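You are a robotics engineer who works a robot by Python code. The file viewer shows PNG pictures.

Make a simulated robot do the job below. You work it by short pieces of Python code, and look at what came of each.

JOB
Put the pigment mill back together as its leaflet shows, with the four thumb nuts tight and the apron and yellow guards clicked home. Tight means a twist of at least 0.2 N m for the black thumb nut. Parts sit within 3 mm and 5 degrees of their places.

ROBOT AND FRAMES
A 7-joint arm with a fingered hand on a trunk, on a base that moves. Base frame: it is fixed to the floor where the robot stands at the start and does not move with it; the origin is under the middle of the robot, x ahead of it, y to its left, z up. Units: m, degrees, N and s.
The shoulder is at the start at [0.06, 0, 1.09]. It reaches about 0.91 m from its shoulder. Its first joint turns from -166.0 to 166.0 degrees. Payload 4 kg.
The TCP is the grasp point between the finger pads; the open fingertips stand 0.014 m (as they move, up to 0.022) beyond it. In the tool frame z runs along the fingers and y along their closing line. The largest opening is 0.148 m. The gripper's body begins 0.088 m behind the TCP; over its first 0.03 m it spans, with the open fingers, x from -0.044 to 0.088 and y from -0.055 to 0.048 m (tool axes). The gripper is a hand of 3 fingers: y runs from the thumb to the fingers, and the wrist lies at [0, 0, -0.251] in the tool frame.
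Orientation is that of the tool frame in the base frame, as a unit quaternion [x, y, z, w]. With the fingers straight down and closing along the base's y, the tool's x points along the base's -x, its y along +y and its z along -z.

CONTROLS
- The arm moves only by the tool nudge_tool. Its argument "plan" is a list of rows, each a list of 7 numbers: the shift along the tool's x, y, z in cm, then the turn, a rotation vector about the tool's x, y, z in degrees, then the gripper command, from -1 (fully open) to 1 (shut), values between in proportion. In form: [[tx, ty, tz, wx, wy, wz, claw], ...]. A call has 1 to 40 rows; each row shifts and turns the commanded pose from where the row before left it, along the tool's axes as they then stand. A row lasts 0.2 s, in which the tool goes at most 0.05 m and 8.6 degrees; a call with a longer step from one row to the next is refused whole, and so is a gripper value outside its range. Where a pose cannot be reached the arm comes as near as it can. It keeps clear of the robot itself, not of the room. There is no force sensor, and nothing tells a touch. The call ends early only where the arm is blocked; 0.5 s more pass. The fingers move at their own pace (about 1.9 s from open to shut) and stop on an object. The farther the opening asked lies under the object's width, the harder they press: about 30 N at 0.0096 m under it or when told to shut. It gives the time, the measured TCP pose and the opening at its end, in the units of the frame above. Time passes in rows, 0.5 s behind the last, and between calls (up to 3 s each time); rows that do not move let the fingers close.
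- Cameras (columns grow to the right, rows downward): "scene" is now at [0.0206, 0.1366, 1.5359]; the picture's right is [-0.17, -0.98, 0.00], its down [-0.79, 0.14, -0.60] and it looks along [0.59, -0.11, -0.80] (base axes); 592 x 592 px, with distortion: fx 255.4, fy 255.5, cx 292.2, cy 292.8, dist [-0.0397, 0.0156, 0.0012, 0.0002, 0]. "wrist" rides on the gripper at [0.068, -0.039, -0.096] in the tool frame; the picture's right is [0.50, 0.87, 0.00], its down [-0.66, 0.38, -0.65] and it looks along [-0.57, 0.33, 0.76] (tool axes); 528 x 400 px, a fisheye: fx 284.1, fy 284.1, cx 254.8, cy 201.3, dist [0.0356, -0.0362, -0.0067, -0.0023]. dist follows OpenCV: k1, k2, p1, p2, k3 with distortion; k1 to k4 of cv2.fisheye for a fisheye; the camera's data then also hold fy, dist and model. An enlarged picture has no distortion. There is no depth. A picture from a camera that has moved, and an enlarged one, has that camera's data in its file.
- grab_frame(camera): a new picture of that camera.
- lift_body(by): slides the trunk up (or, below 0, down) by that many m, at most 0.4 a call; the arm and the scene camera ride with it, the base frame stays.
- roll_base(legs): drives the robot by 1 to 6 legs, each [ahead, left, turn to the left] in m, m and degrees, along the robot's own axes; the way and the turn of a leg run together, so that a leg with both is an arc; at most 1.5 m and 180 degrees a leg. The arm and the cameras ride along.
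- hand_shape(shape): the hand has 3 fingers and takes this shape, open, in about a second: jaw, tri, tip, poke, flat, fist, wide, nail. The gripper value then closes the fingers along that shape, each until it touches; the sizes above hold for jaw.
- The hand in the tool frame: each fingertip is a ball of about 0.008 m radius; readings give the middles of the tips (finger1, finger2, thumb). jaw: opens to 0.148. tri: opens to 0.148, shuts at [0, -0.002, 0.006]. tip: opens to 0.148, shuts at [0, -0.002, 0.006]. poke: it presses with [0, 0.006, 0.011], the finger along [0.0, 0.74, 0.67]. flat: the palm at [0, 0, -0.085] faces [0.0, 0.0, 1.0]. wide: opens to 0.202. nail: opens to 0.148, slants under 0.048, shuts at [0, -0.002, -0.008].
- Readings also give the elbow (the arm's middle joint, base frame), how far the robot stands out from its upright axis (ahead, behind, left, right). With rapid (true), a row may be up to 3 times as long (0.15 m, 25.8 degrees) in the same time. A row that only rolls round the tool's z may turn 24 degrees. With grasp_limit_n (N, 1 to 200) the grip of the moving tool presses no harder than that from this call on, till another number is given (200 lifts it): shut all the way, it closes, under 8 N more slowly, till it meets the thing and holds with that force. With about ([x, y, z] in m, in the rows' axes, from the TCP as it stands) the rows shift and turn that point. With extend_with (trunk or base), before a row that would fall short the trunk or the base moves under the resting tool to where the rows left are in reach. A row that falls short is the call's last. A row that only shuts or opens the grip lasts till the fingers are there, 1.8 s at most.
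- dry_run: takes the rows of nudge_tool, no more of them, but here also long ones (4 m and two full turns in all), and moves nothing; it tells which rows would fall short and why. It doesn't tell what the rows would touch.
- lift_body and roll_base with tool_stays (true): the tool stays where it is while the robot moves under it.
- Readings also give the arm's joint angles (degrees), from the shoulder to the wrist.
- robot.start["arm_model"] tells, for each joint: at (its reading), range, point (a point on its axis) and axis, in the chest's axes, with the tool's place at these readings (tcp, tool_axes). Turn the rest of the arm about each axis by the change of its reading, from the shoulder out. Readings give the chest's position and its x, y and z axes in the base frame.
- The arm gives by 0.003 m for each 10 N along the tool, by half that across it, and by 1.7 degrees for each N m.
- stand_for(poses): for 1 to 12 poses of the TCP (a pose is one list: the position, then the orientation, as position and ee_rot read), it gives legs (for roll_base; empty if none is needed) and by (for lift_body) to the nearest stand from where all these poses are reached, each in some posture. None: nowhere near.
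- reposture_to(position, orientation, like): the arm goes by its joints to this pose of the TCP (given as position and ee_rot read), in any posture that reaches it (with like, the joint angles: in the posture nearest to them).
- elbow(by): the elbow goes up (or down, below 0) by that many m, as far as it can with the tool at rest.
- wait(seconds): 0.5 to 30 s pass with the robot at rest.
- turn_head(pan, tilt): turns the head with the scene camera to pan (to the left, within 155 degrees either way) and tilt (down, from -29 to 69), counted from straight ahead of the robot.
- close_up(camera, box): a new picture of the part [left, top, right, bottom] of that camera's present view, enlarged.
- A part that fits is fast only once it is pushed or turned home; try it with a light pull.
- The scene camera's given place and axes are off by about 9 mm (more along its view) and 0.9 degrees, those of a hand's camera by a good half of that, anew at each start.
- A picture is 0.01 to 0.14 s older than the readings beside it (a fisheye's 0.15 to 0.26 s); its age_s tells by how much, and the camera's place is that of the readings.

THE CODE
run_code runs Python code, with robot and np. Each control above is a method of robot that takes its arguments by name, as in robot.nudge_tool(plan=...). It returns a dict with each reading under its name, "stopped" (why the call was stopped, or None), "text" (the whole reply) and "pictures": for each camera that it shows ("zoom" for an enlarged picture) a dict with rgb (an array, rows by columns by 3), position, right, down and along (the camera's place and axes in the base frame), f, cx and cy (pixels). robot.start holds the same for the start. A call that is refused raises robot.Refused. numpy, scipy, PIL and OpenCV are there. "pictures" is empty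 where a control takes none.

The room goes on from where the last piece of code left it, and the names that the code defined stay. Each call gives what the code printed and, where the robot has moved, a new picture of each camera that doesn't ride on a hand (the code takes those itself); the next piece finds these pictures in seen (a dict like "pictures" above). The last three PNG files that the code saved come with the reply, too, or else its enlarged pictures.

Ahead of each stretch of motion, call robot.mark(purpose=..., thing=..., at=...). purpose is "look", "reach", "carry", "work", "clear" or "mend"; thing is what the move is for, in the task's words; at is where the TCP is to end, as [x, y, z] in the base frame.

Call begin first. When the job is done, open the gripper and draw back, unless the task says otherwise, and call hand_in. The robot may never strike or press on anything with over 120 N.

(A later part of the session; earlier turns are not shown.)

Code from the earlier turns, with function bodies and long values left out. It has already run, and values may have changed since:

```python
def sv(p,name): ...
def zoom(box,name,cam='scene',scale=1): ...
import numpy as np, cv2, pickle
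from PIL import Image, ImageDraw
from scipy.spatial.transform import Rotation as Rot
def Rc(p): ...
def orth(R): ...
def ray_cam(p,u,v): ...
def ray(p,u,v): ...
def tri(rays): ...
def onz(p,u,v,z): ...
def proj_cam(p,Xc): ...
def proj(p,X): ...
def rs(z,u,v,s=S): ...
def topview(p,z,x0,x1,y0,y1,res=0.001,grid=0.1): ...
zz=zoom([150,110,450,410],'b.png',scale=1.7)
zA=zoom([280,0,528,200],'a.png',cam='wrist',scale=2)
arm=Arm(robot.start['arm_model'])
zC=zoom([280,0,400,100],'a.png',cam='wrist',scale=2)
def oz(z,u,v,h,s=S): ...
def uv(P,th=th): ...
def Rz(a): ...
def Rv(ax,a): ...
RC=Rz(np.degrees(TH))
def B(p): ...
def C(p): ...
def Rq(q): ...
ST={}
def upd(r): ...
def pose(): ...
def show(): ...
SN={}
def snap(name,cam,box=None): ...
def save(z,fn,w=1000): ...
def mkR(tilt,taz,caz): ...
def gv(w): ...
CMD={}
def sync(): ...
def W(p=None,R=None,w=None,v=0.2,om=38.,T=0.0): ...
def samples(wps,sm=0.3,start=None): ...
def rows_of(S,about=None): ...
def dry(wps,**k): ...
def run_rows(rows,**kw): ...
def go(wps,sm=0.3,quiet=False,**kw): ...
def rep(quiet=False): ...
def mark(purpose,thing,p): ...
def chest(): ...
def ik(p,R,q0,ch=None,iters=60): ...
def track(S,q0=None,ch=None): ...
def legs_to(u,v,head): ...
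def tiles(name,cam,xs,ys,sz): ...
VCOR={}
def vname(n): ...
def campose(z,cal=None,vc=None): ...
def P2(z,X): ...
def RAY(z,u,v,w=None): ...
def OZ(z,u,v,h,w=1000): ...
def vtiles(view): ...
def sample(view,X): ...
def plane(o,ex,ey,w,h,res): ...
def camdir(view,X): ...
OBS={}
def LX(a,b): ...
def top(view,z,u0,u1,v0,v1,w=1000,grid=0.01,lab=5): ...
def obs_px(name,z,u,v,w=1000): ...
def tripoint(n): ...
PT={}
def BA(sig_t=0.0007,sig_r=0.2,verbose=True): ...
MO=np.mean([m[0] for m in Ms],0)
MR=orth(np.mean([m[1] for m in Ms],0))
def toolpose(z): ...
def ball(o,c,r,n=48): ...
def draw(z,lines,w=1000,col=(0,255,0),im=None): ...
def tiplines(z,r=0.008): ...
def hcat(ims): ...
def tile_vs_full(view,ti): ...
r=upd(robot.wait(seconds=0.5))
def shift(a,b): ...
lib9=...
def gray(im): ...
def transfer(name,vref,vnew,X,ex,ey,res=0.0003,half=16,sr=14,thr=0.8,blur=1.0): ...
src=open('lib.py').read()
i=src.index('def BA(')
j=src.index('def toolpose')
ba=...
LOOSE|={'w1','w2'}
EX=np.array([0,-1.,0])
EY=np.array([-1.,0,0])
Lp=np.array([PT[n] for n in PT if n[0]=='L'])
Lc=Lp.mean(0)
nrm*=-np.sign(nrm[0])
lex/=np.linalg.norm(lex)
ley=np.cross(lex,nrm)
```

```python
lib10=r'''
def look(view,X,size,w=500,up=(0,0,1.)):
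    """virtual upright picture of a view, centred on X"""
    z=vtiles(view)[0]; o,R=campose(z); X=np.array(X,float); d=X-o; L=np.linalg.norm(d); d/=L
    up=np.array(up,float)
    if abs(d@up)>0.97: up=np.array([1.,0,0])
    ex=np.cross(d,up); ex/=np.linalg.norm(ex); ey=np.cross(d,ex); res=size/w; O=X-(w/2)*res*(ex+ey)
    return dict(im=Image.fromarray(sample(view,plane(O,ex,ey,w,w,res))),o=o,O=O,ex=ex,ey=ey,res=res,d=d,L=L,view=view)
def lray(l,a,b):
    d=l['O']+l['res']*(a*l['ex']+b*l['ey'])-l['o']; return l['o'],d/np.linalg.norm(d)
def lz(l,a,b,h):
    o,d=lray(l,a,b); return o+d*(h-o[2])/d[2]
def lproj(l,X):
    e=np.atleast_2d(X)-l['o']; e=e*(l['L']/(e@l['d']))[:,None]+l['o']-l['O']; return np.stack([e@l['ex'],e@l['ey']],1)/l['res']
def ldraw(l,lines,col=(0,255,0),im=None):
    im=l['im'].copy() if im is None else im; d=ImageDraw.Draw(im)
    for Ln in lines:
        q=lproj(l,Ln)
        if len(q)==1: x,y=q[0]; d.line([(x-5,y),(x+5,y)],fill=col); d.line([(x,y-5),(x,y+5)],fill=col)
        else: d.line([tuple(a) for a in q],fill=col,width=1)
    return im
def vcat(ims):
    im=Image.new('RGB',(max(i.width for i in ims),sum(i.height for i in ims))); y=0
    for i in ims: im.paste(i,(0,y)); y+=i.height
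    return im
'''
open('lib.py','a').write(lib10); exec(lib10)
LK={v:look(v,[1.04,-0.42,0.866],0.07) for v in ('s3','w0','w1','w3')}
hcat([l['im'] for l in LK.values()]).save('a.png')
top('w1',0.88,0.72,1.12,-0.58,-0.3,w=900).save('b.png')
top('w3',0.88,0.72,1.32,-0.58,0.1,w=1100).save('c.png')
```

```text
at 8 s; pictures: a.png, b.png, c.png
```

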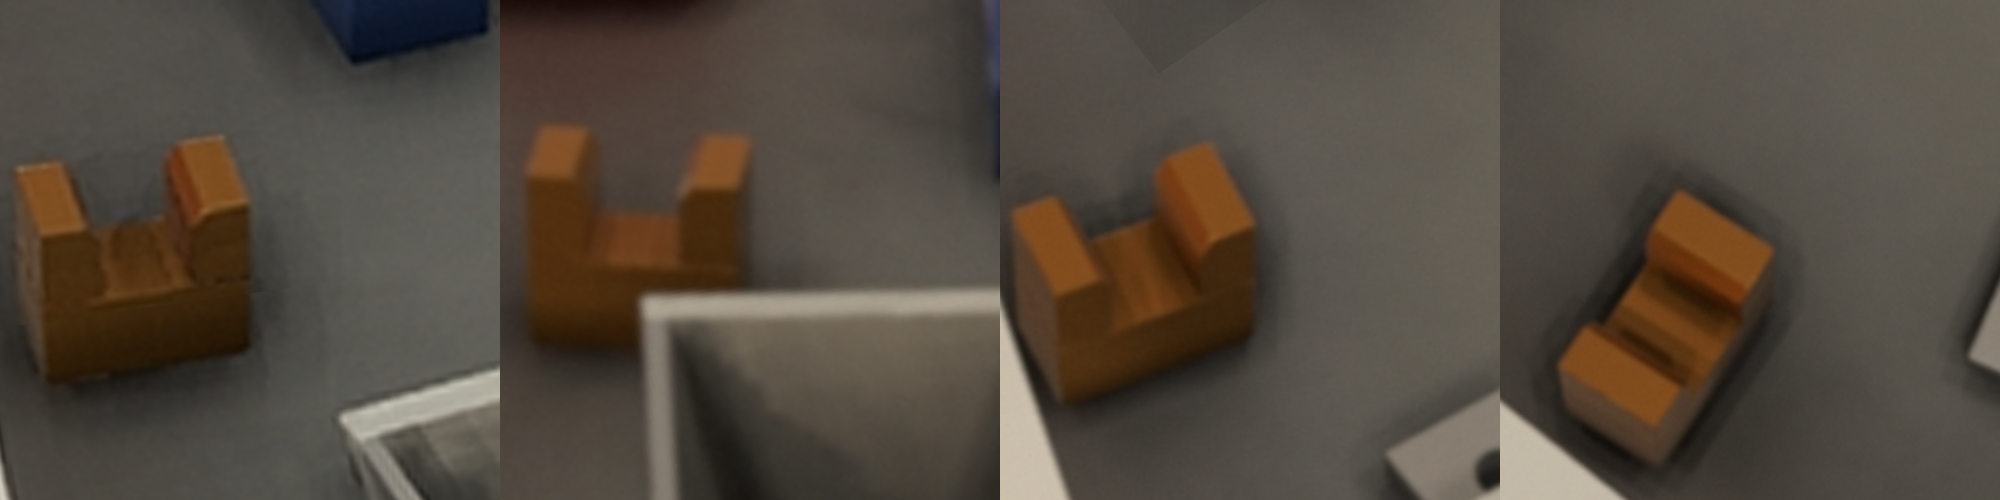

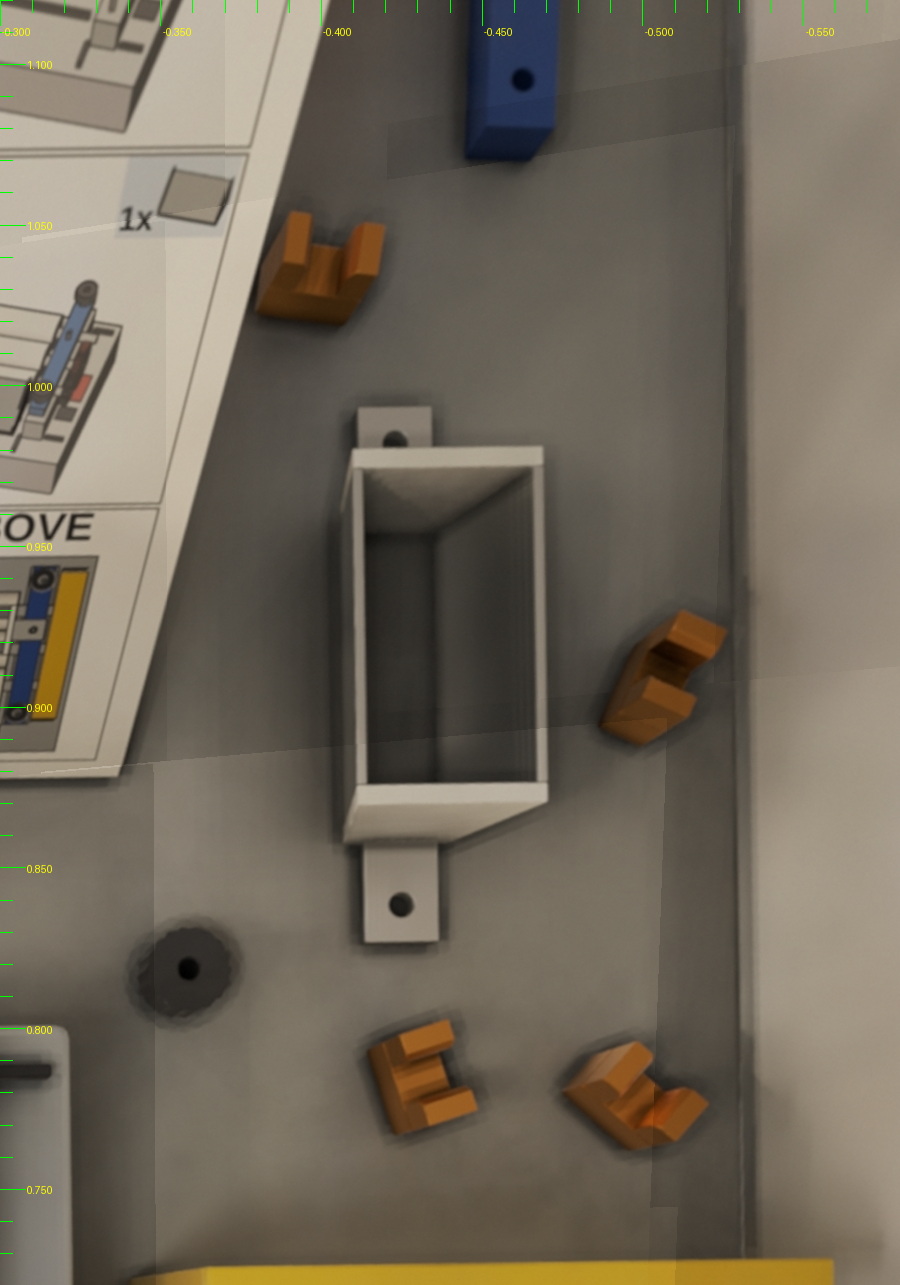

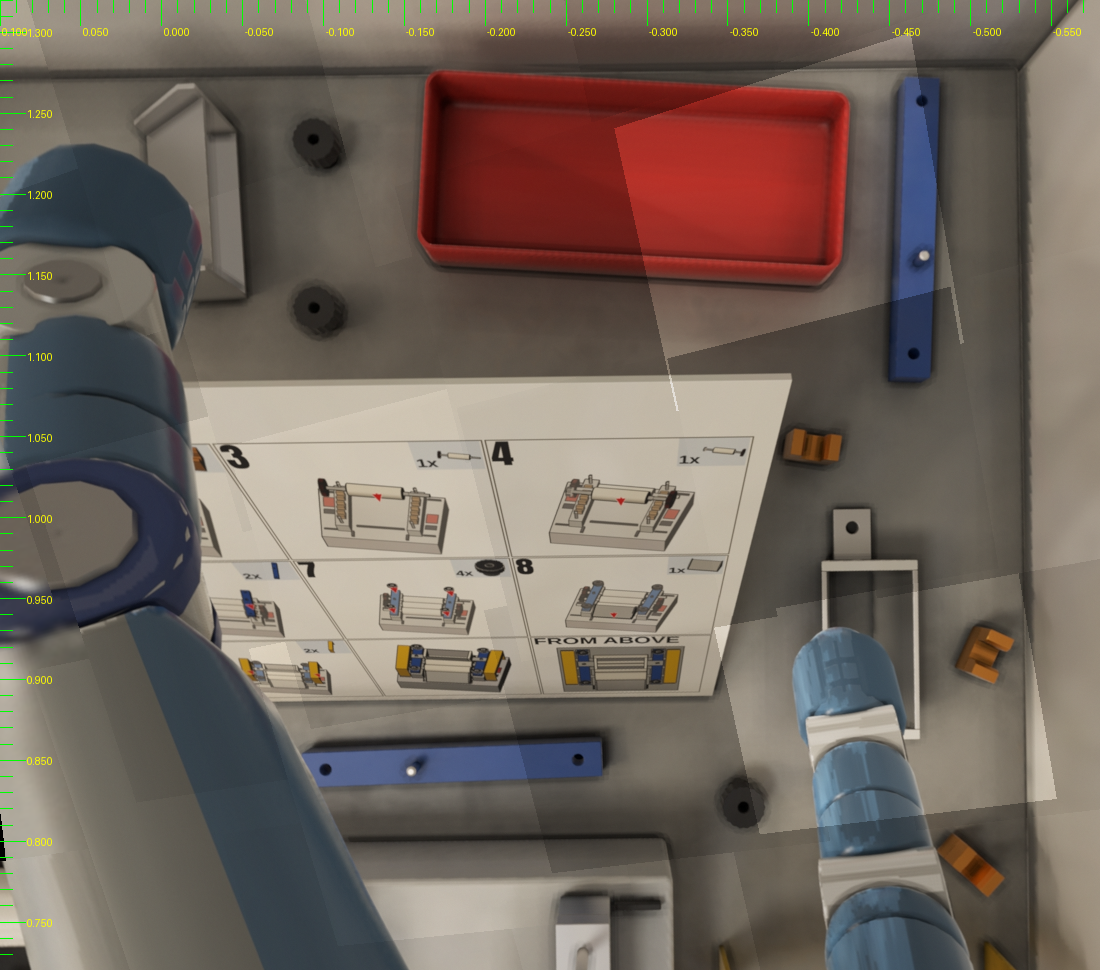

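```python
D=dict(tnl={'s3':(42,235),'w1':(57,293),'w3':(162,425),'w0':(28,177)},tnr={'s3':(247,207),'w1':(254,228),'w3':(273,248),'w0':(243,188)},
tfl={'s3':(18,168),'w1':(13,210),'w3':(60,365),'w0':(42,127)},tfr={'s3':(222,137),'w1':(212,143),'w3':(180,190),'w0':(252,137)},
bnl={'s3':(48,382),'w1':(68,405),'w3':(157,465),'w0':(33,343)},bnr={'s3':(249,350),'w1':(250,340)},slot={'s3':(95,303),'w1':(118,332),'w0':(90,268)})
for n,d in D.items():
    X,e=tri([lray(LK[v],*c) for v,c in d.items()]); print(n,X,np.round(np.array(e)*1000,2))
LL={v:look(v,[0.95,0.12,0.9],0.5,w=900) for v in ('s0','s3')}
hcat([l['im'] for l in LL.values()]).save('a.png')
snap('s3_k','scene',[130,330,330,450]); save(SN['s3_k'],'b.png')
LN={v:look(v,[0.82,-0.358,0.868],0.06) for v in ('s0','s3','w1','w3')}
hcat([l['im'] for l in LN.values()]).save('c.png')
```

```text
tnl [ 1.0396 -0.3891  0.8784] [0.39 0.47 0.61 0.43]
tnr [ 1.036  -0.4184  0.8773] [0.48 0.46 0.28 0.64]
tfl [ 1.0554 -0.3912  0.8782] [0.14 0.23 0.15 0.29]
tfr [ 1.0508 -0.4205  0.8782] [0.23 0.11 0.11 0.07]
bnl [ 1.0404 -0.3895  0.8515] [0.08 0.34 0.19 0.12]
bnr [ 1.0356 -0.4176  0.8518] [0.39 0.39]
slot [ 1.0397 -0.3973  0.8637] [0.83 0.61 0.25]
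at 8 s; pictures: a.png, b.png, c.png
```

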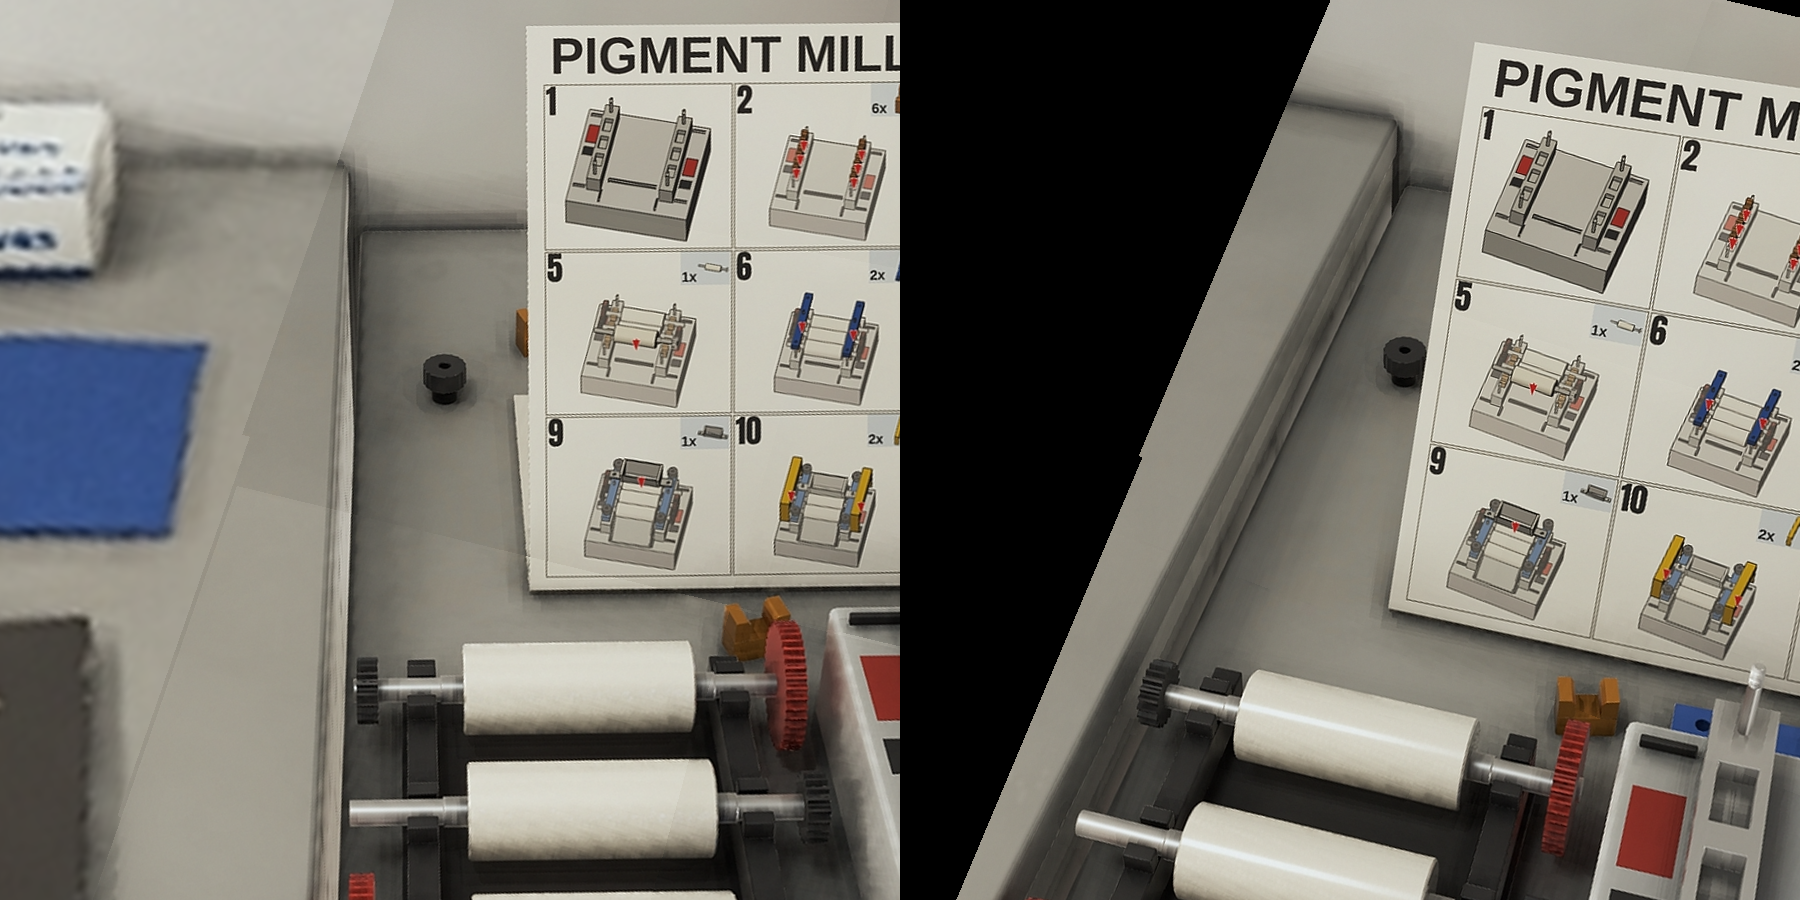

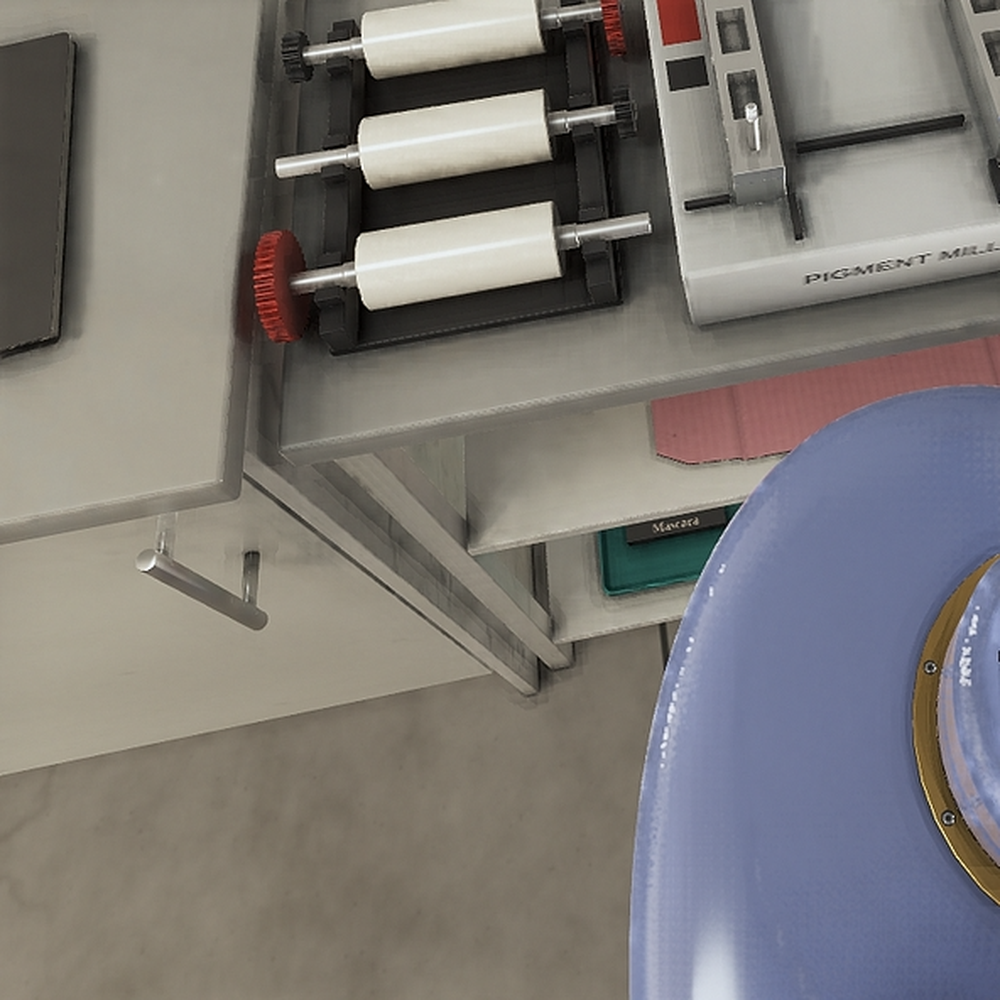

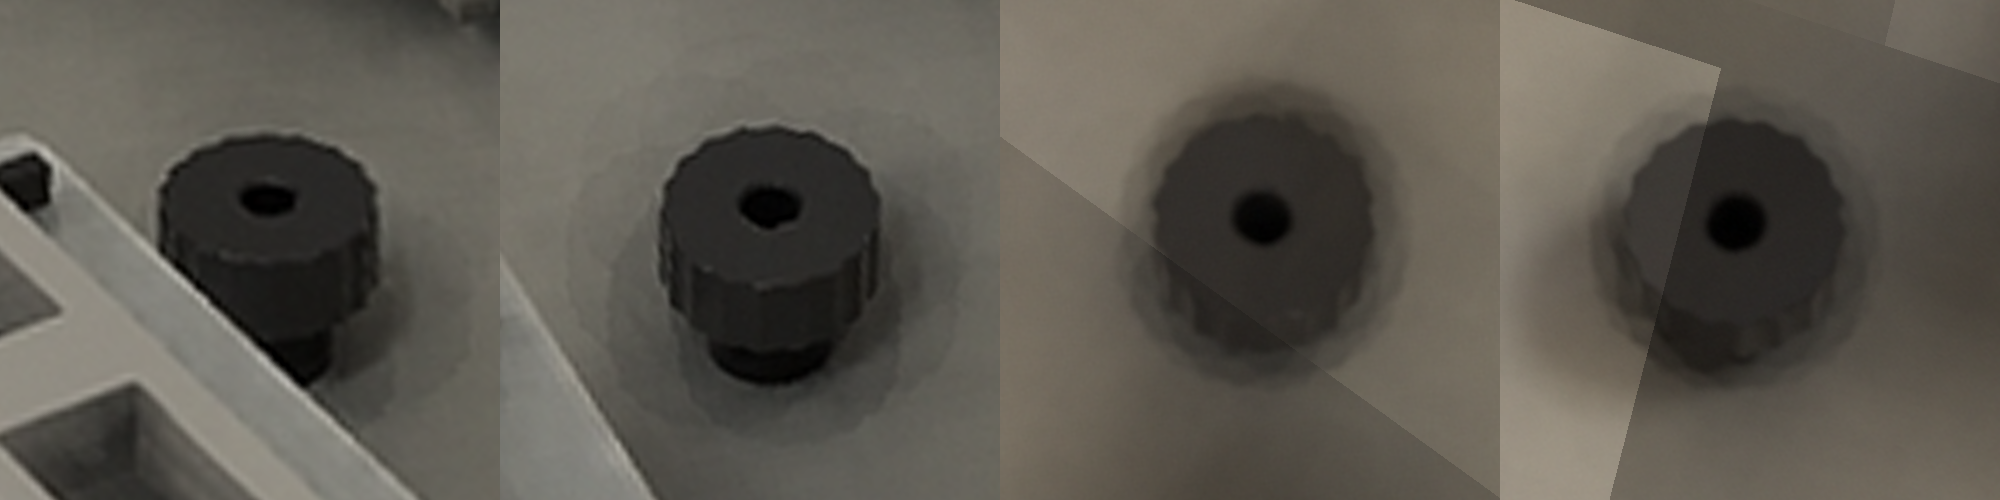

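```python
zz2=dict(zz); zz2.update(cam='scene',st=SN['s0']['st'],name='s0_zz'); SN['s0_zz']=zz2
for n,(a,b) in dict(top=((281,450),(264,675)),mid=((470,552),(336,790)),low=((555,641),(370,884)),leg=((560,668),(362,912)),counter=((236,482),(243,678)),cab=((530,694),(350,928)),handle=((148,562),(199,725))).items():
    print(n,tri([RAY(SN['s3_k'],*a,1000),RAY(zz2,*b,1006)]))
for n,(a,b) in dict(nutL=((444,366),(504,346)),leafTL=((527,27),(576,43)),leafBL=((530,590),(490,608)),cntB=((345,165),(494,122)),cartBL=((362,230),(507,188))).items():
    print(n,tri([lray(LL['s0'],*a),lray(LL['s3'],*b)]))
print('foot',lz(LL['s0'],515,396,0.855),'blockb',lz(LL['s0'],517,312,0.878),lz(LL['s0'],527,356,0.852))
print('platform nose',OZ(SN['s3_k'],940,388,0.92),OZ(SN['s3_k'],940,388,0.90),OZ(SN['s3_k'],940,388,0.88))
print('nutR',tri([lray(LN[v],*c) for v,c in dict(s0=(268,200),s3=(270,206),w1=(263,217),w3=(236,222)).items()]))
zA2=dict(zA); zA2.update(cam='wrist',st=SN['w0']['st'],name='w0_A'); SN['w0_A']=zA2
zC2=dict(zC); zC2.update(cam='wrist',st=SN['w0']['st'],name='w0_C'); SN['w0_C']=zC2
for n,(a,b) in dict(spikeM=((462,628),(610,330)),spikeL=((695,708),(426,352)),spikeR=((295,405),(763,392)),button=((967,347),(365,595)),lugR=((255,275),(790,380))).items():
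    X,e=tri([RAY(zC2,*a,1056),RAY(SN['w1_b'],*b,1000)]); print(n,B(X),e)
top('w3',0.878,1.08,1.32,-0.16,0.08,w=900).save('a.png')
save(zA2,'b.png')
```

```text
top (array([0.5227, 0.1671, 0.8525]), [0.00028632484143392754, 0.00028632484143366197])
mid (array([0.5403, 0.1378, 0.5214]), [0.00044020018654297743, 0.0004402001865429359])
low (array([0.5399, 0.136 , 0.1431]), [0.002065476762394275, 0.002065476762394228])
leg (array([ 0.5466,  0.1616, -0.0124]), [0.0039833914113965654, 0.003983391411396513])
counter (array([0.5017, 0.1816, 0.8827]), [0.003992102147546734, 0.003992102147546855])
cab (array([0.5215, 0.1907, 0.0093]), [0.0021803297833815206, 0.0021803297833814655])
handle (array([0.4746, 0.2303, 0.8681]), [0.005816057365609608, 0.005816057365609653])
nutL (array([1.0772, 0.1236, 0.8739]), [0.0012646995973010825, 0.0012646995973007984])
leafTL (array([1.0318, 0.079 , 1.1152]), [1.2825738511047685e-05, 1.282573851115098e-05])
leafBL (array([0.883 , 0.077 , 0.8544]), [0.00012598812841896174, 0.00012598812841917883])
cntB (array([1.2841, 0.1901, 0.9022]), [0.0007208224030453181, 0.0007208224030456253])
cartBL (array([1.2824, 0.1793, 0.8513]), [0.0013982788613294175, 0.0013982788613296705])
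foot [1.0701 0.0792 0.855 ] blockb [1.1313 0.0764 0.878 ] [1.1201 0.0699 0.852 ]
platform nose [ 0.4702 -0.1901  0.92  ] [ 0.4768 -0.1933  0.9   ] [ 0.4835 -0.1964  0.88  ]
nutR (array([ 0.8196, -0.3603,  0.8749]), [0.00011476028073499563, 0.00023774604198412714, 0.00012694416442525887, 0.0002143788956368401])
spikeM [0.2703 0.0015 0.2568] [0.0006187800693744564, 0.0006187800693744471]
spikeL [0.2376 0.1331 0.2554] [0.00020772750284998254, 0.00020772750284992942]
spikeR [ 0.2396 -0.1304  0.2583] [0.00017529796476872366, 0.00017529796476876202]
button [0.0697 0.1257 0.2628] [0.00019242719205197806, 0.0001924271920520992]
lugR [ 0.2035 -0.1582  0.1446] [0.0004548927224559154, 0.0004548927224560217]
at 8 s; pictures: a.png, b.png
```

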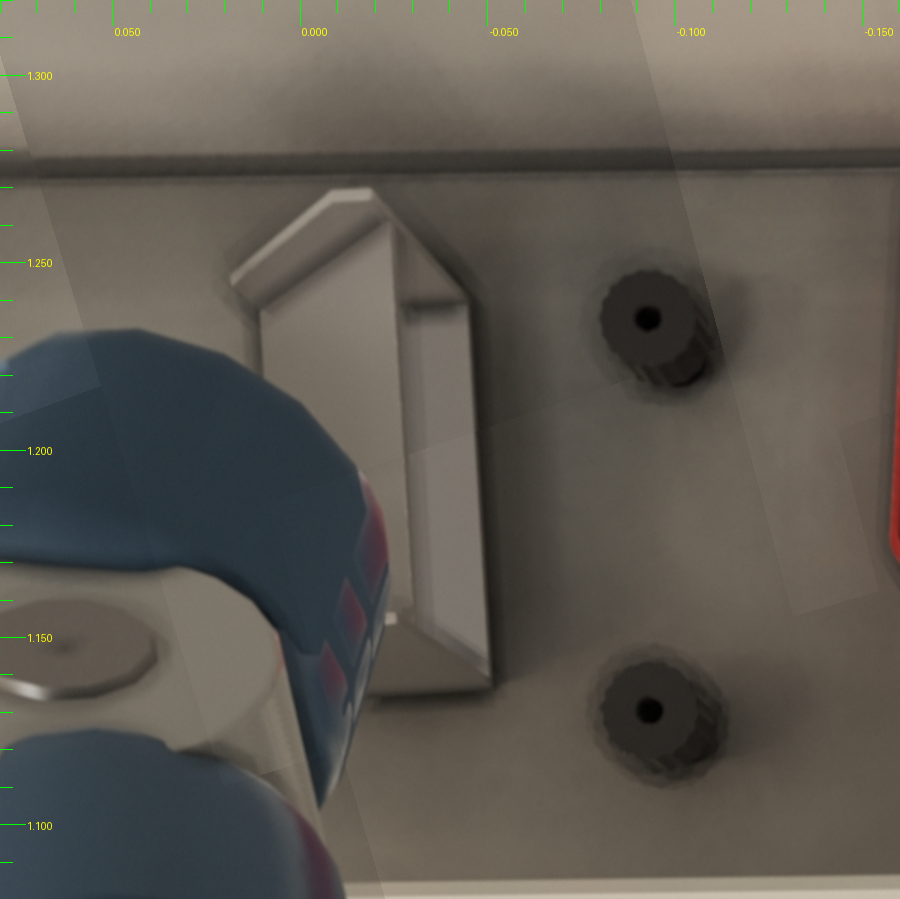

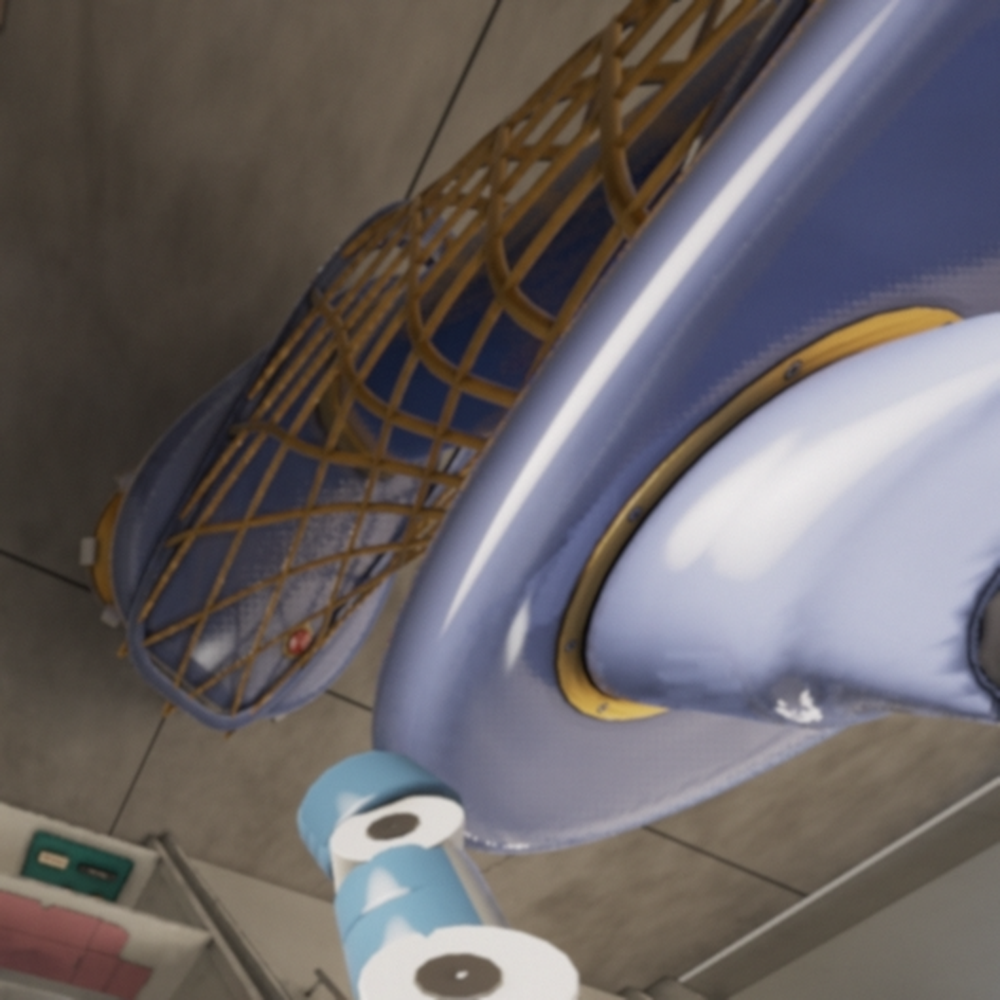

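```python
def sf(p,R):
    r=robot.stand_for(poses=[[float(x) for x in np.r_[B(p),Rot.from_matrix(RC@R).as_quat()]]]); return r['legs'],r['by']
import io,contextlib
for u in (0.95,1.0,1.02,1.05,1.08,1.12,1.2,1.3,1.5):
    print(u,[sf([u,v,0.88],mkR(0,0,90)) for v in (-0.45,-0.2,0.1)])
print(sf([0.5,1.0,1.1],mkR(0,0,90)),sf([-1.0,0.5,1.1],mkR(0,0,90)),sf([1.0,0.8,1.0],mkR(0,0,90)))
print(sf([1.235,-0.093,0.875],mkR(70,0,0)))
```

```text
0.95 [(None, None), (None, None), (None, None)]
1.0 [(None, None), (None, None), (None, None)]
1.02 [(None, None), (None, None), (None, None)]
1.05 [(None, None), (None, None), (None, None)]
1.08 [(None, None), (None, None), (None, None)]
1.12 [(None, None), (None, None), (None, None)]
1.2 [(None, None), (None, None), (None, None)]
1.3 [(None, None), (None, None), (None, None)]
1.5 [(None, None), (None, None), (None, None)]
([[-0.075, 0.9, 0.0]], 0.0) ([[-0.975, 0.45, 0.0]], 0.0) (None, None)
(None, None)
at 8 s; pictures: scene
```

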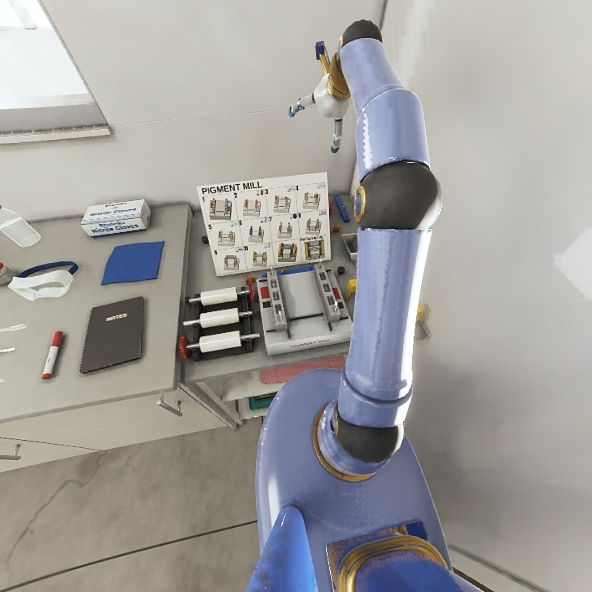

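```python
lib11=r'''
ZT=0.8516
def box(c,h,R=None): return dict(c=np.array(c,float),h=np.array(h,float),R=np.eye(3) if R is None else R)
def aab(u0,u1,v0,v1,z0,z1): return box([(u0+u1)/2,(v0+v1)/2,(z0+z1)/2],[(u1-u0)/2,(v1-v0)/2,(z1-z0)/2])
def bdist(b,P):
    q=np.abs((P-b['c'])@b['R'])-b['h']; return np.linalg.norm(np.maximum(q,0),axis=1)+np.minimum(q.max(1),0)
def finger_pts(r):
    """(radius,z,thickness) along a finger whose tip ball is at radius r"""
    A=np.array(FING); rs=A[:,-1,0]; k=np.stack([[np.interp(r,rs,A[:,i,j]) for j in range(3)] for i in range(A.shape[1])])
    return np.vstack([np.linspace(k[i],k[i+1],5) for i in range(len(k)-1)])
def hand_spheres(w):
    S=[]; N=[]
    for nm,a in (('f1',30),('f2',150),('th',-90)):
        for r,z,t in finger_pts(w/2+0.008): S.append([r*np.cos(np.radians(a)),r*np.sin(np.radians(a)),z,t]); N.append(nm)
    for z,t in ((-0.112,0.05),(-0.135,0.045),(-0.16,0.04),(-0.19,0.042),(-0.22,0.045),(-0.251,0.05)): S.append([0,0,z,t]); N.append('palm' if z>-0.15 else 'wrist')
    for r,z,t in ((0.084,-0.103,0.02),(0.065,-0.13,0.012),(0.05,-0.155,0.012)): S.append([r*0.866,-r*0.5,z,t]); N.append('cam')
    return np.array(S),N
def clear(p,R,w,q=None,ch=None,skip=(),extra=None):
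    S,N=hand_spheres(w); N=list(N)
    if extra is not None: S=np.vstack([S,extra]); N+=['held']*len(extra)
    P=p+S[:,:3]@R.T; r=S[:,3]
    if q is not None:
        cp,cR=chest() if ch is None else ch; _,_,pts,ax=arm.fk(q,True); pts=cp+pts@cR.T; ax=ax@cR.T
        e1=pts[1]+ax[2]*0.33; e2=pts[5]-ax[4]*0.30
        A=np.vstack([np.linspace(pts[1],e1,8),pts[3][None],np.linspace(e2,pts[5],12)])
        P=np.vstack([P,A]); r=np.r_[r,[0.052]*8,0.058,np.linspace(0.048,0.042,12)]; N+=['upper']*8+['elbow']+['fore']*12
    out={}
    for n,b in ENV.items():
        if any(n.startswith(s) for s in skip): continue
        d=bdist(b,P)-r; i=d.argmin(); out[n]=(d[i],N[i])
    return out
def fmtc(c,k=5): return ', '.join('%s %.0f(%s)'%(n,1000*d,a) for n,(d,a) in sorted(c.items(),key=lambda x:x[1][0])[:k])
def check(wps,skip=(),extra=None,sm=0.3,ch=None,q0=None,start=None,k=6):
    S=samples(wps,sm,start); T=track(S,q0,ch); worst={}
    for i,((p,R,w),(q,e)) in enumerate(zip(S,T)):
        for n,(d,a) in clear(p,R,w,q,ch,skip,extra).items():
            if n not in worst or d<worst[n][0]: worst[n]=(d,'%s@%d'%(a,i))
    print(len(S)-1,'rows; ik err %.1f mm'%(1000*max(e for q,e in T)),'q end',T[-1][0].round(0),'|',fmtc(worst,k)); return T[-1][0]
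'''
open('lib.py','a').write(lib11); exec(lib11)
# first guess of the finger shape: rows are (radius, z, half thickness) of base, knuckle, last joint, tip
FING=[[(0.035,-0.095,0.011),(0.042,-0.045,0.011),(0.02,-0.015,0.010),(0.008,0.006,0.008)],
      [(0.035,-0.095,0.011),(0.068,-0.045,0.011),(0.08,-0.015,0.010),(0.082,0.006,0.008)]]
RM=Rz(0.87)
ENV={'table':aab(0.525,1.29,-0.55,0.175,0.82,ZT),'counter':aab(0.495,1.29,0.182,1.5,0.86,0.902),'wallR':box([0.9,-0.65,1.2],[1.5,0.1,1.2],RM),'wallB':aab(1.292,1.5,-1,2,0,2.4),
 'leaflet':box([0.9605,-0.130,0.984],[0.002,0.208,0.151],RM@Rv([0,1,0],30)),'leaffoot':box([0.98,-0.13,0.854],[0.095,0.208,0.003],RM),
 'mill':box([0.675,-0.189,0.887],[0.123,0.124,0.035],RM),'railL':box([0.686,-0.1145,0.94],[0.095,0.0142,0.0185],RM),'railR':box([0.688,-0.265,0.94],[0.095,0.0142,0.0185],RM),
 'hopper':aab(0.865,0.972,-0.466,-0.405,ZT,0.908),'hoptab':aab(0.83,1.01,-0.448,-0.423,ZT,0.857),'tray':box([1.215,-0.295,0.875],[0.06,0.13,0.025],Rz(-2.5)),
 'guard2':aab(0.695,0.727,-0.535,-0.338,ZT,0.93),'guard1':box([0.59,-0.437,0.891],[0.016,0.098,0.039],Rz(7)),'rollers':aab(0.575,0.80,-0.05,0.175,ZT,0.925)}
for n,(u,v) in dict(sL1=(0.7665,-0.1133),sL3=(0.606,-0.1158),sR1=(0.769,-0.264),sR3=(0.608,-0.2663)).items(): ENV['stud'+n]=box([u,v,0.98],[0.003,0.003,0.025])
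print('guard',OZ(SN['w1_z'],540,628,0.93),OZ(SN['w1_z'],806,672,0.93),OZ(SN['w1_z'],553,918,0.93),OZ(SN['w1_z'],822,831,0.93))
print('edge',OZ(SN['w1_z'],760,470,ZT),OZ(SN['w1_z'],778,470,ZT))
LW={v:look(v,[0.85,-0.47,0.87],0.2,w=650) for v in ('s0','w0','w1')}
hcat([l['im'] for l in LW.values()]).save('a.png')
top('w1',0.878,0.74,0.83,-0.53,-0.40,w=1000,lab=1).save('b.png')
z=snap('s3_arm','scene',[280,10,480,260]); cp,cR=chest(); _,_,pts,ax=arm.fk(ST['joint angles'],True); pts=cp+pts@cR.T; o,_=campose(z); p,R=pose(); Sx,N=hand_spheres(0.148)
draw(z,[ball(o,pts[3],0.058),ball(o,pts[5],0.05),ball(o,pts[5]-cR@ax[4]*0.1,0.044),ball(o,pts[1]+cR@ax[2]*0.2,0.052)]+[ball(o,p+R@s[:3],s[3]) for s in Sx[-9:]]).save('c.png')
```

```text
guard [ 0.7232 -0.3493  0.93  ] [ 0.6993 -0.5241  0.93  ] [ 0.5609 -0.3569  0.93  ] [ 0.6026 -0.5304  0.93  ]
edge [ 0.849  -0.546   0.8516] [ 0.85   -0.5611  0.8516]
at 8 s; pictures: a.png, b.png, c.png
```

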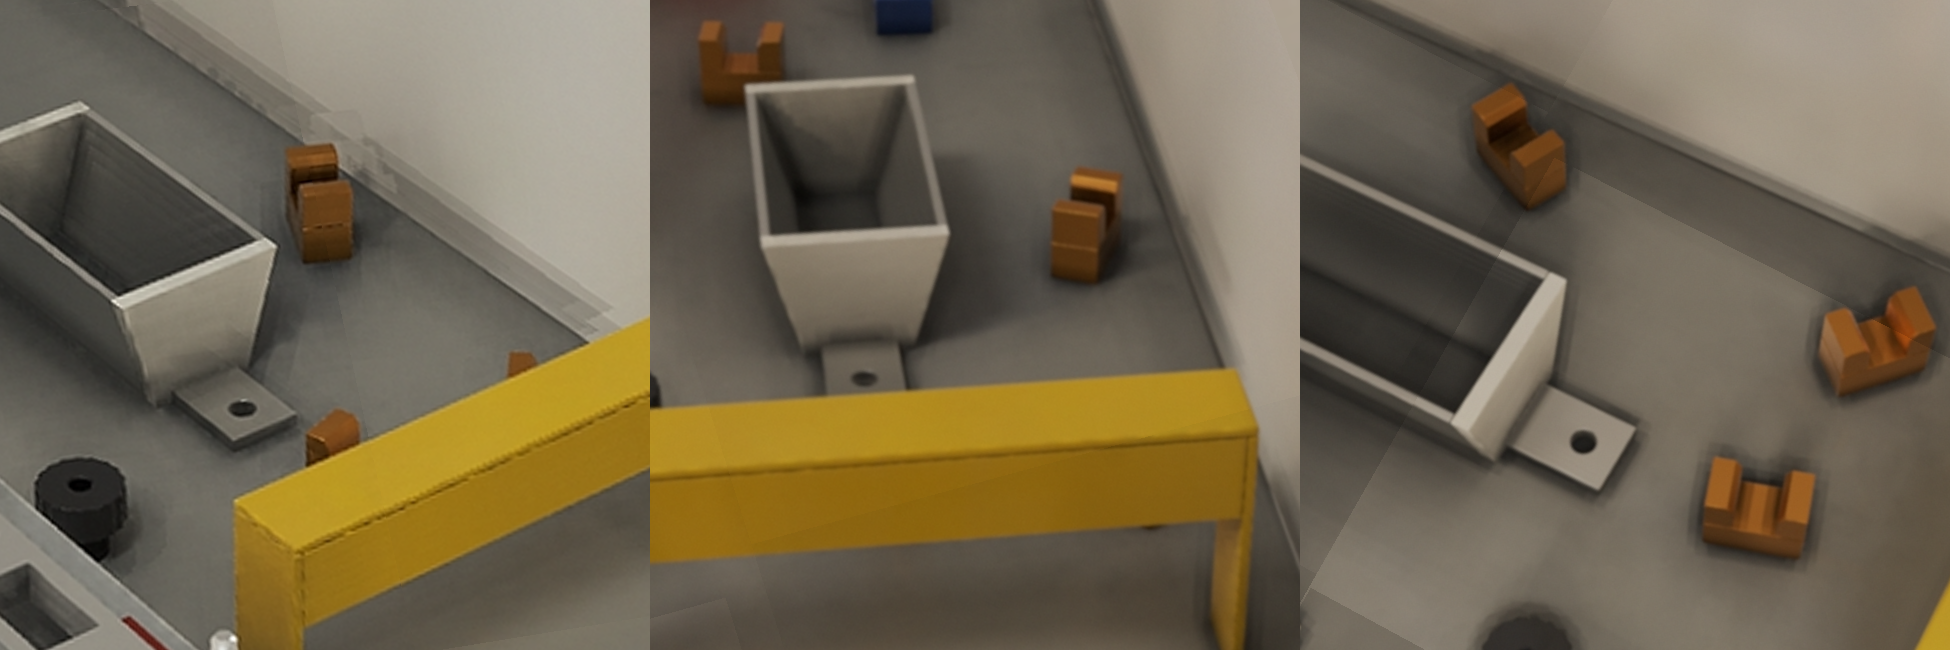

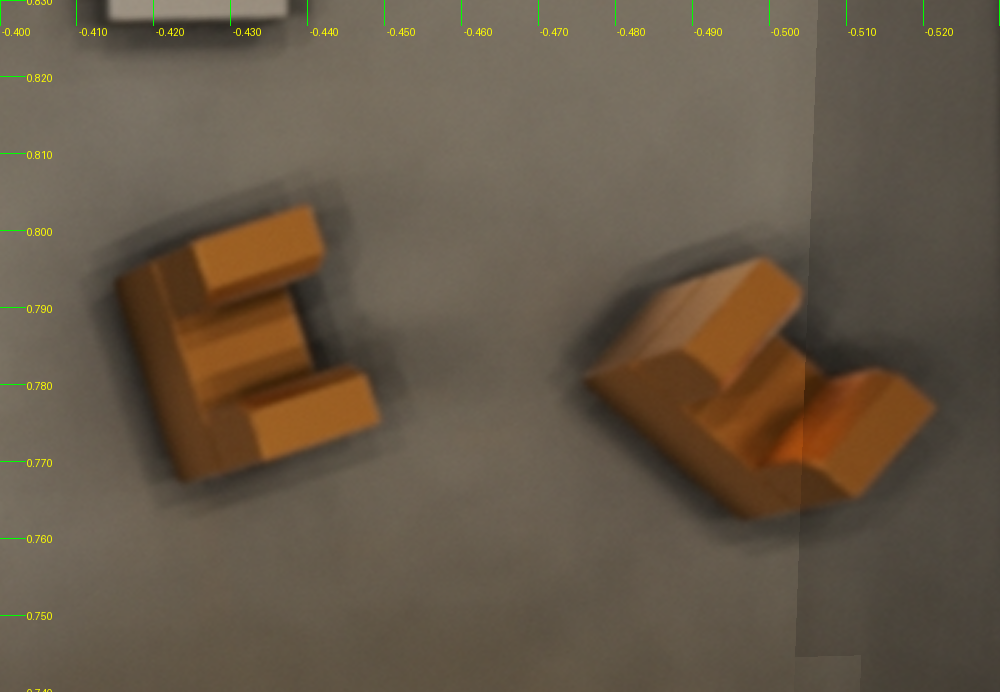

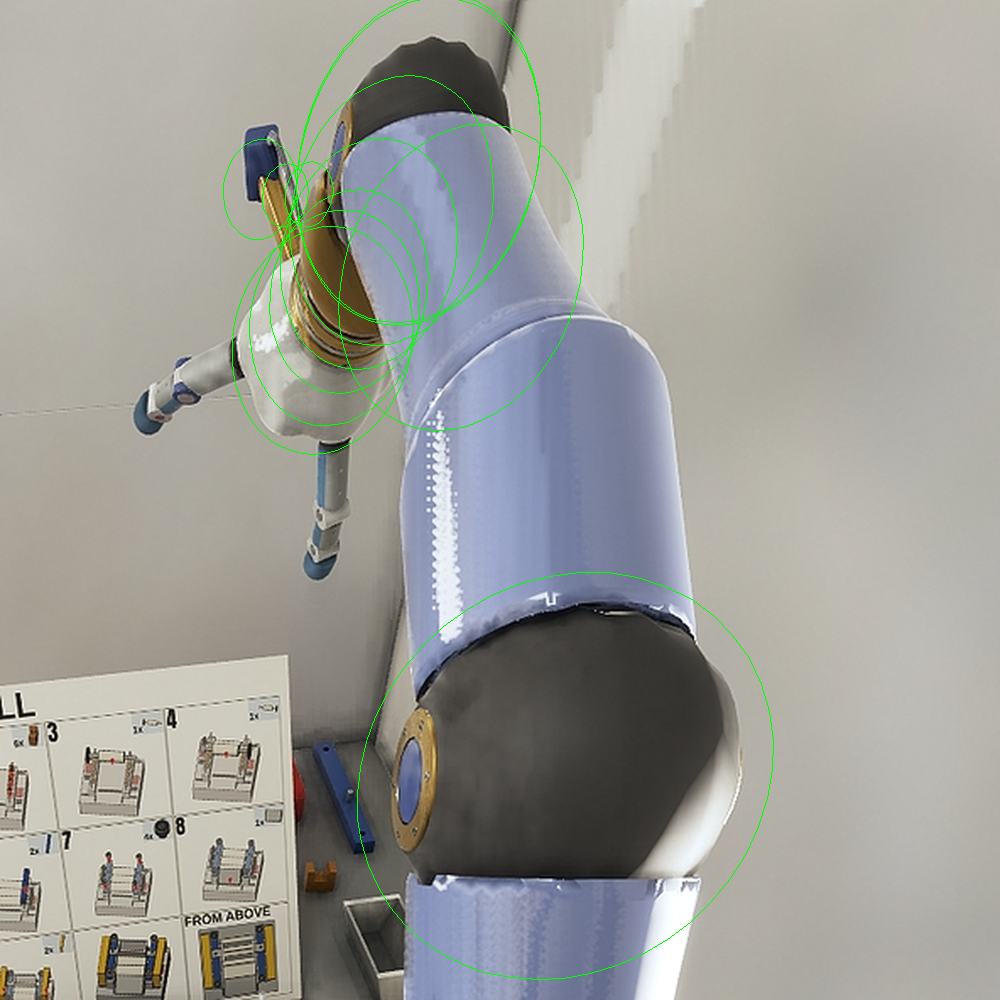

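```python
src=open('lib.py').read(); i=src.index('def hand_spheres'); j=src.index('def fmtc')
s=src[i:j].replace("((-0.112,0.05),(-0.135,0.045),(-0.16,0.04),(-0.19,0.042),(-0.22,0.045),(-0.251,0.05))","((-0.112,0.047),(-0.135,0.04),(-0.16,0.033),(-0.19,0.034),(-0.22,0.035),(-0.251,0.039))").replace("[0.052]*8,0.058,np.linspace(0.048,0.042,12)","[0.046]*8,0.052,np.linspace(0.044,0.036,12)")
s+=r'''
def az(a): return np.array([np.cos(np.radians(a)),np.sin(np.radians(a)),0.])
UP=np.array([0,0,1.])
REST=W(T=0.3)
def wview(name,boxes=((165,111,345,291),)):
    snap(name,'wrist')
    for i,b in enumerate(boxes): snap('%s_%d'%(name,i),'wrist',b)
    return SN[name]
def tile_at(view,X,cam,size=None):
    """an enlarged tile about the point X"""
    f=SN[view]; q=P2(f,X)[0]; h,w=f['rgb'].shape[:2]; s=size or (88 if cam=='wrist' else 98)
    x=int(np.clip(q[0]-s/2,0,w-s)); y=int(np.clip(q[1]-s/2,0,h-s)); return snap('%s_%d'%(view,len(vtiles(view))),cam,[x,y,x+s,y+s])
def now(view='now'):
    """exact tool pose from the hand camera's place"""
    z=SN[view]; R=RC.T@orth(Rc(z))@MR.T; return C(z['position'])-R@MO,R
'''
open('lib.py','a').write(s); exec(s)
a=np.radians(40.85); MR=np.array([[0.5,np.sqrt(.75),0],[-np.sqrt(.75)*np.cos(a),0.5*np.cos(a),-np.sin(a)],[-np.sqrt(.75)*np.sin(a),0.5*np.sin(a),np.cos(a)]]).T; MO=np.array([0.0680,-0.0392,-0.096])
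print(MR.T,now('w3'),pose())
BLK={'e':([0.7867,-0.4373],18.0),'f':([0.781,-0.5053],48.5),'c':([1.0455,-0.4048],-97.9)}
pe=np.r_[BLK['e'][0],ZT+0.026]+0.0067*az(-72); Re=mkR(0,0,48)
mark('reach','bearing block',pe)
r=upd(robot.roll_base(legs=[[0.033,0,0]])); print(r['stopped'],r['robot x, y, heading'],r['stands out'],r['t'])
snap('now','wrist'); CMD['p'],CMD['R']=now(); print(CMD['p'],pose()[0],C(ST['chest position']))
wp=[W([0.87,-0.40,1.16],mkR(18,0,38),0.09),W(pe+0.13*UP,Re,0.04),W(pe+0.06*UP,v=0.12),REST]
check(wp); dry(wp)
```

```text
[[ 0.5     0.866   0.    ]
 [-0.6551  0.3782 -0.6541]
 [-0.5665  0.327   0.7564]] (array([ 1.0006, -0.3034,  1.2911]), array([[ 0.6304, -0.1384,  0.7638],
       [-0.2099, -0.9777, -0.004 ],
       [ 0.7473, -0.1578, -0.6454]])) (array([ 1.0003, -0.3024,  1.2905]), array([[ 0.631 , -0.1393,  0.7631],
       [-0.2102, -0.9777, -0.0047],
       [ 0.7467, -0.1574, -0.6462]]))
None [0.3224, -0.1602, 11.2] [0.807, 0.333, 0.325, 0.308] 9.6
[ 1.0335 -0.303   1.2905] [ 1.0325 -0.303   1.292 ] [ 0.283  -0.2202  1.0899]
17 rows; ik err 0.0 mm q end [29. 34.  4. 93. -3. 54. 48.] | guard2 33(f2@16), hopper 46(f1@16), wallR 61(palm@13), hoptab 68(f1@16), table 72(f1@16), mill 92(th@16)
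17 rows: every row is in reach
fingertips at the last pose, as now bent (base frame): [[0.943, -0.278, 0.932], [0.819, -0.348, 0.932], [0.82, -0.206, 0.932]]
at 10 s; pictures: scene
```

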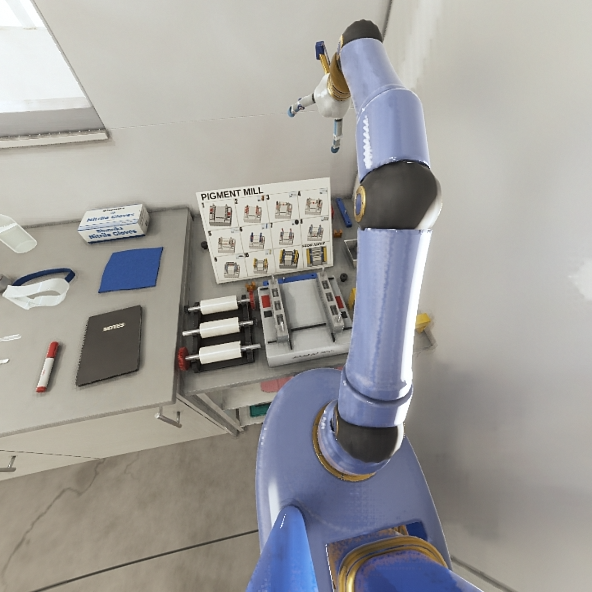

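```python
go(wp)
wview('w4'); print(now('w4')[0]-CMD['p'], np.degrees(Rot.from_matrix(now('w4')[1]@CMD['R'].T).as_rotvec()))
save(SN['w4'],'a.png')
def blocklines(c,yaw,z0=ZT,R=None):
    R=Rz(yaw) if R is None else R; c=np.r_[c[:2],z0] if len(c)==2 else np.array(c); L,T,H=0.0149,0.008,0.0265
    prof=np.array([(-L,0),(L,0),(L,H),(0.0082,H),(0.0065,H-0.002),(0.0065,0.012),(-0.0065,0.012),(-0.0065,H-0.002),(-0.0082,H),(-L,H),(-L,0)])
    out=[c+np.c_[prof[:,0],np.full(len(prof),s*T),prof[:,1]]@R.T for s in(-1,1)]
    return out+[np.array([out[0][i],out[1][i]]) for i in (0,1,2,3,8,9)]
z=tile_at('w4',np.r_[BLK['e'][0],ZT+0.013],'wrist',130)
draw(z,blocklines(*BLK['e'])+blocklines(*BLK['f'])+tiplines(z)).save('b.png')
snap('s4','scene'); z=tile_at('s4',CMD['p']+0.04*UP,'scene'); draw(z,tiplines(z)).save('c.png')
```

```text
err mm [-0.5427 -1.7166 -1.7   ] deg [ 0.0065 -0.1144 -0.427 ]
t 13.1 stopped None p [ 0.7882 -0.4454  0.9359] z [ 0.002   0.0001 -1.    ] y [ 0.3019 -0.9533  0.0005] w 0.0393 jaw
  q [29.3, 33.4, 3.9, 93.1, -2.5, 53.5, 47.5] elbow [ 0.5319 -0.3274  1.3498] tips [[0.0246, 0.0134, 0.0061], [-0.0244, 0.0141, 0.0068], [0.0, -0.0284, 0.0064]]
[-0.0001 -0.0013  0.0006] [ 0.0765 -0.0593 -0.2713]
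at 13 s; pictures: scene, a.png, b.png, c.png
```

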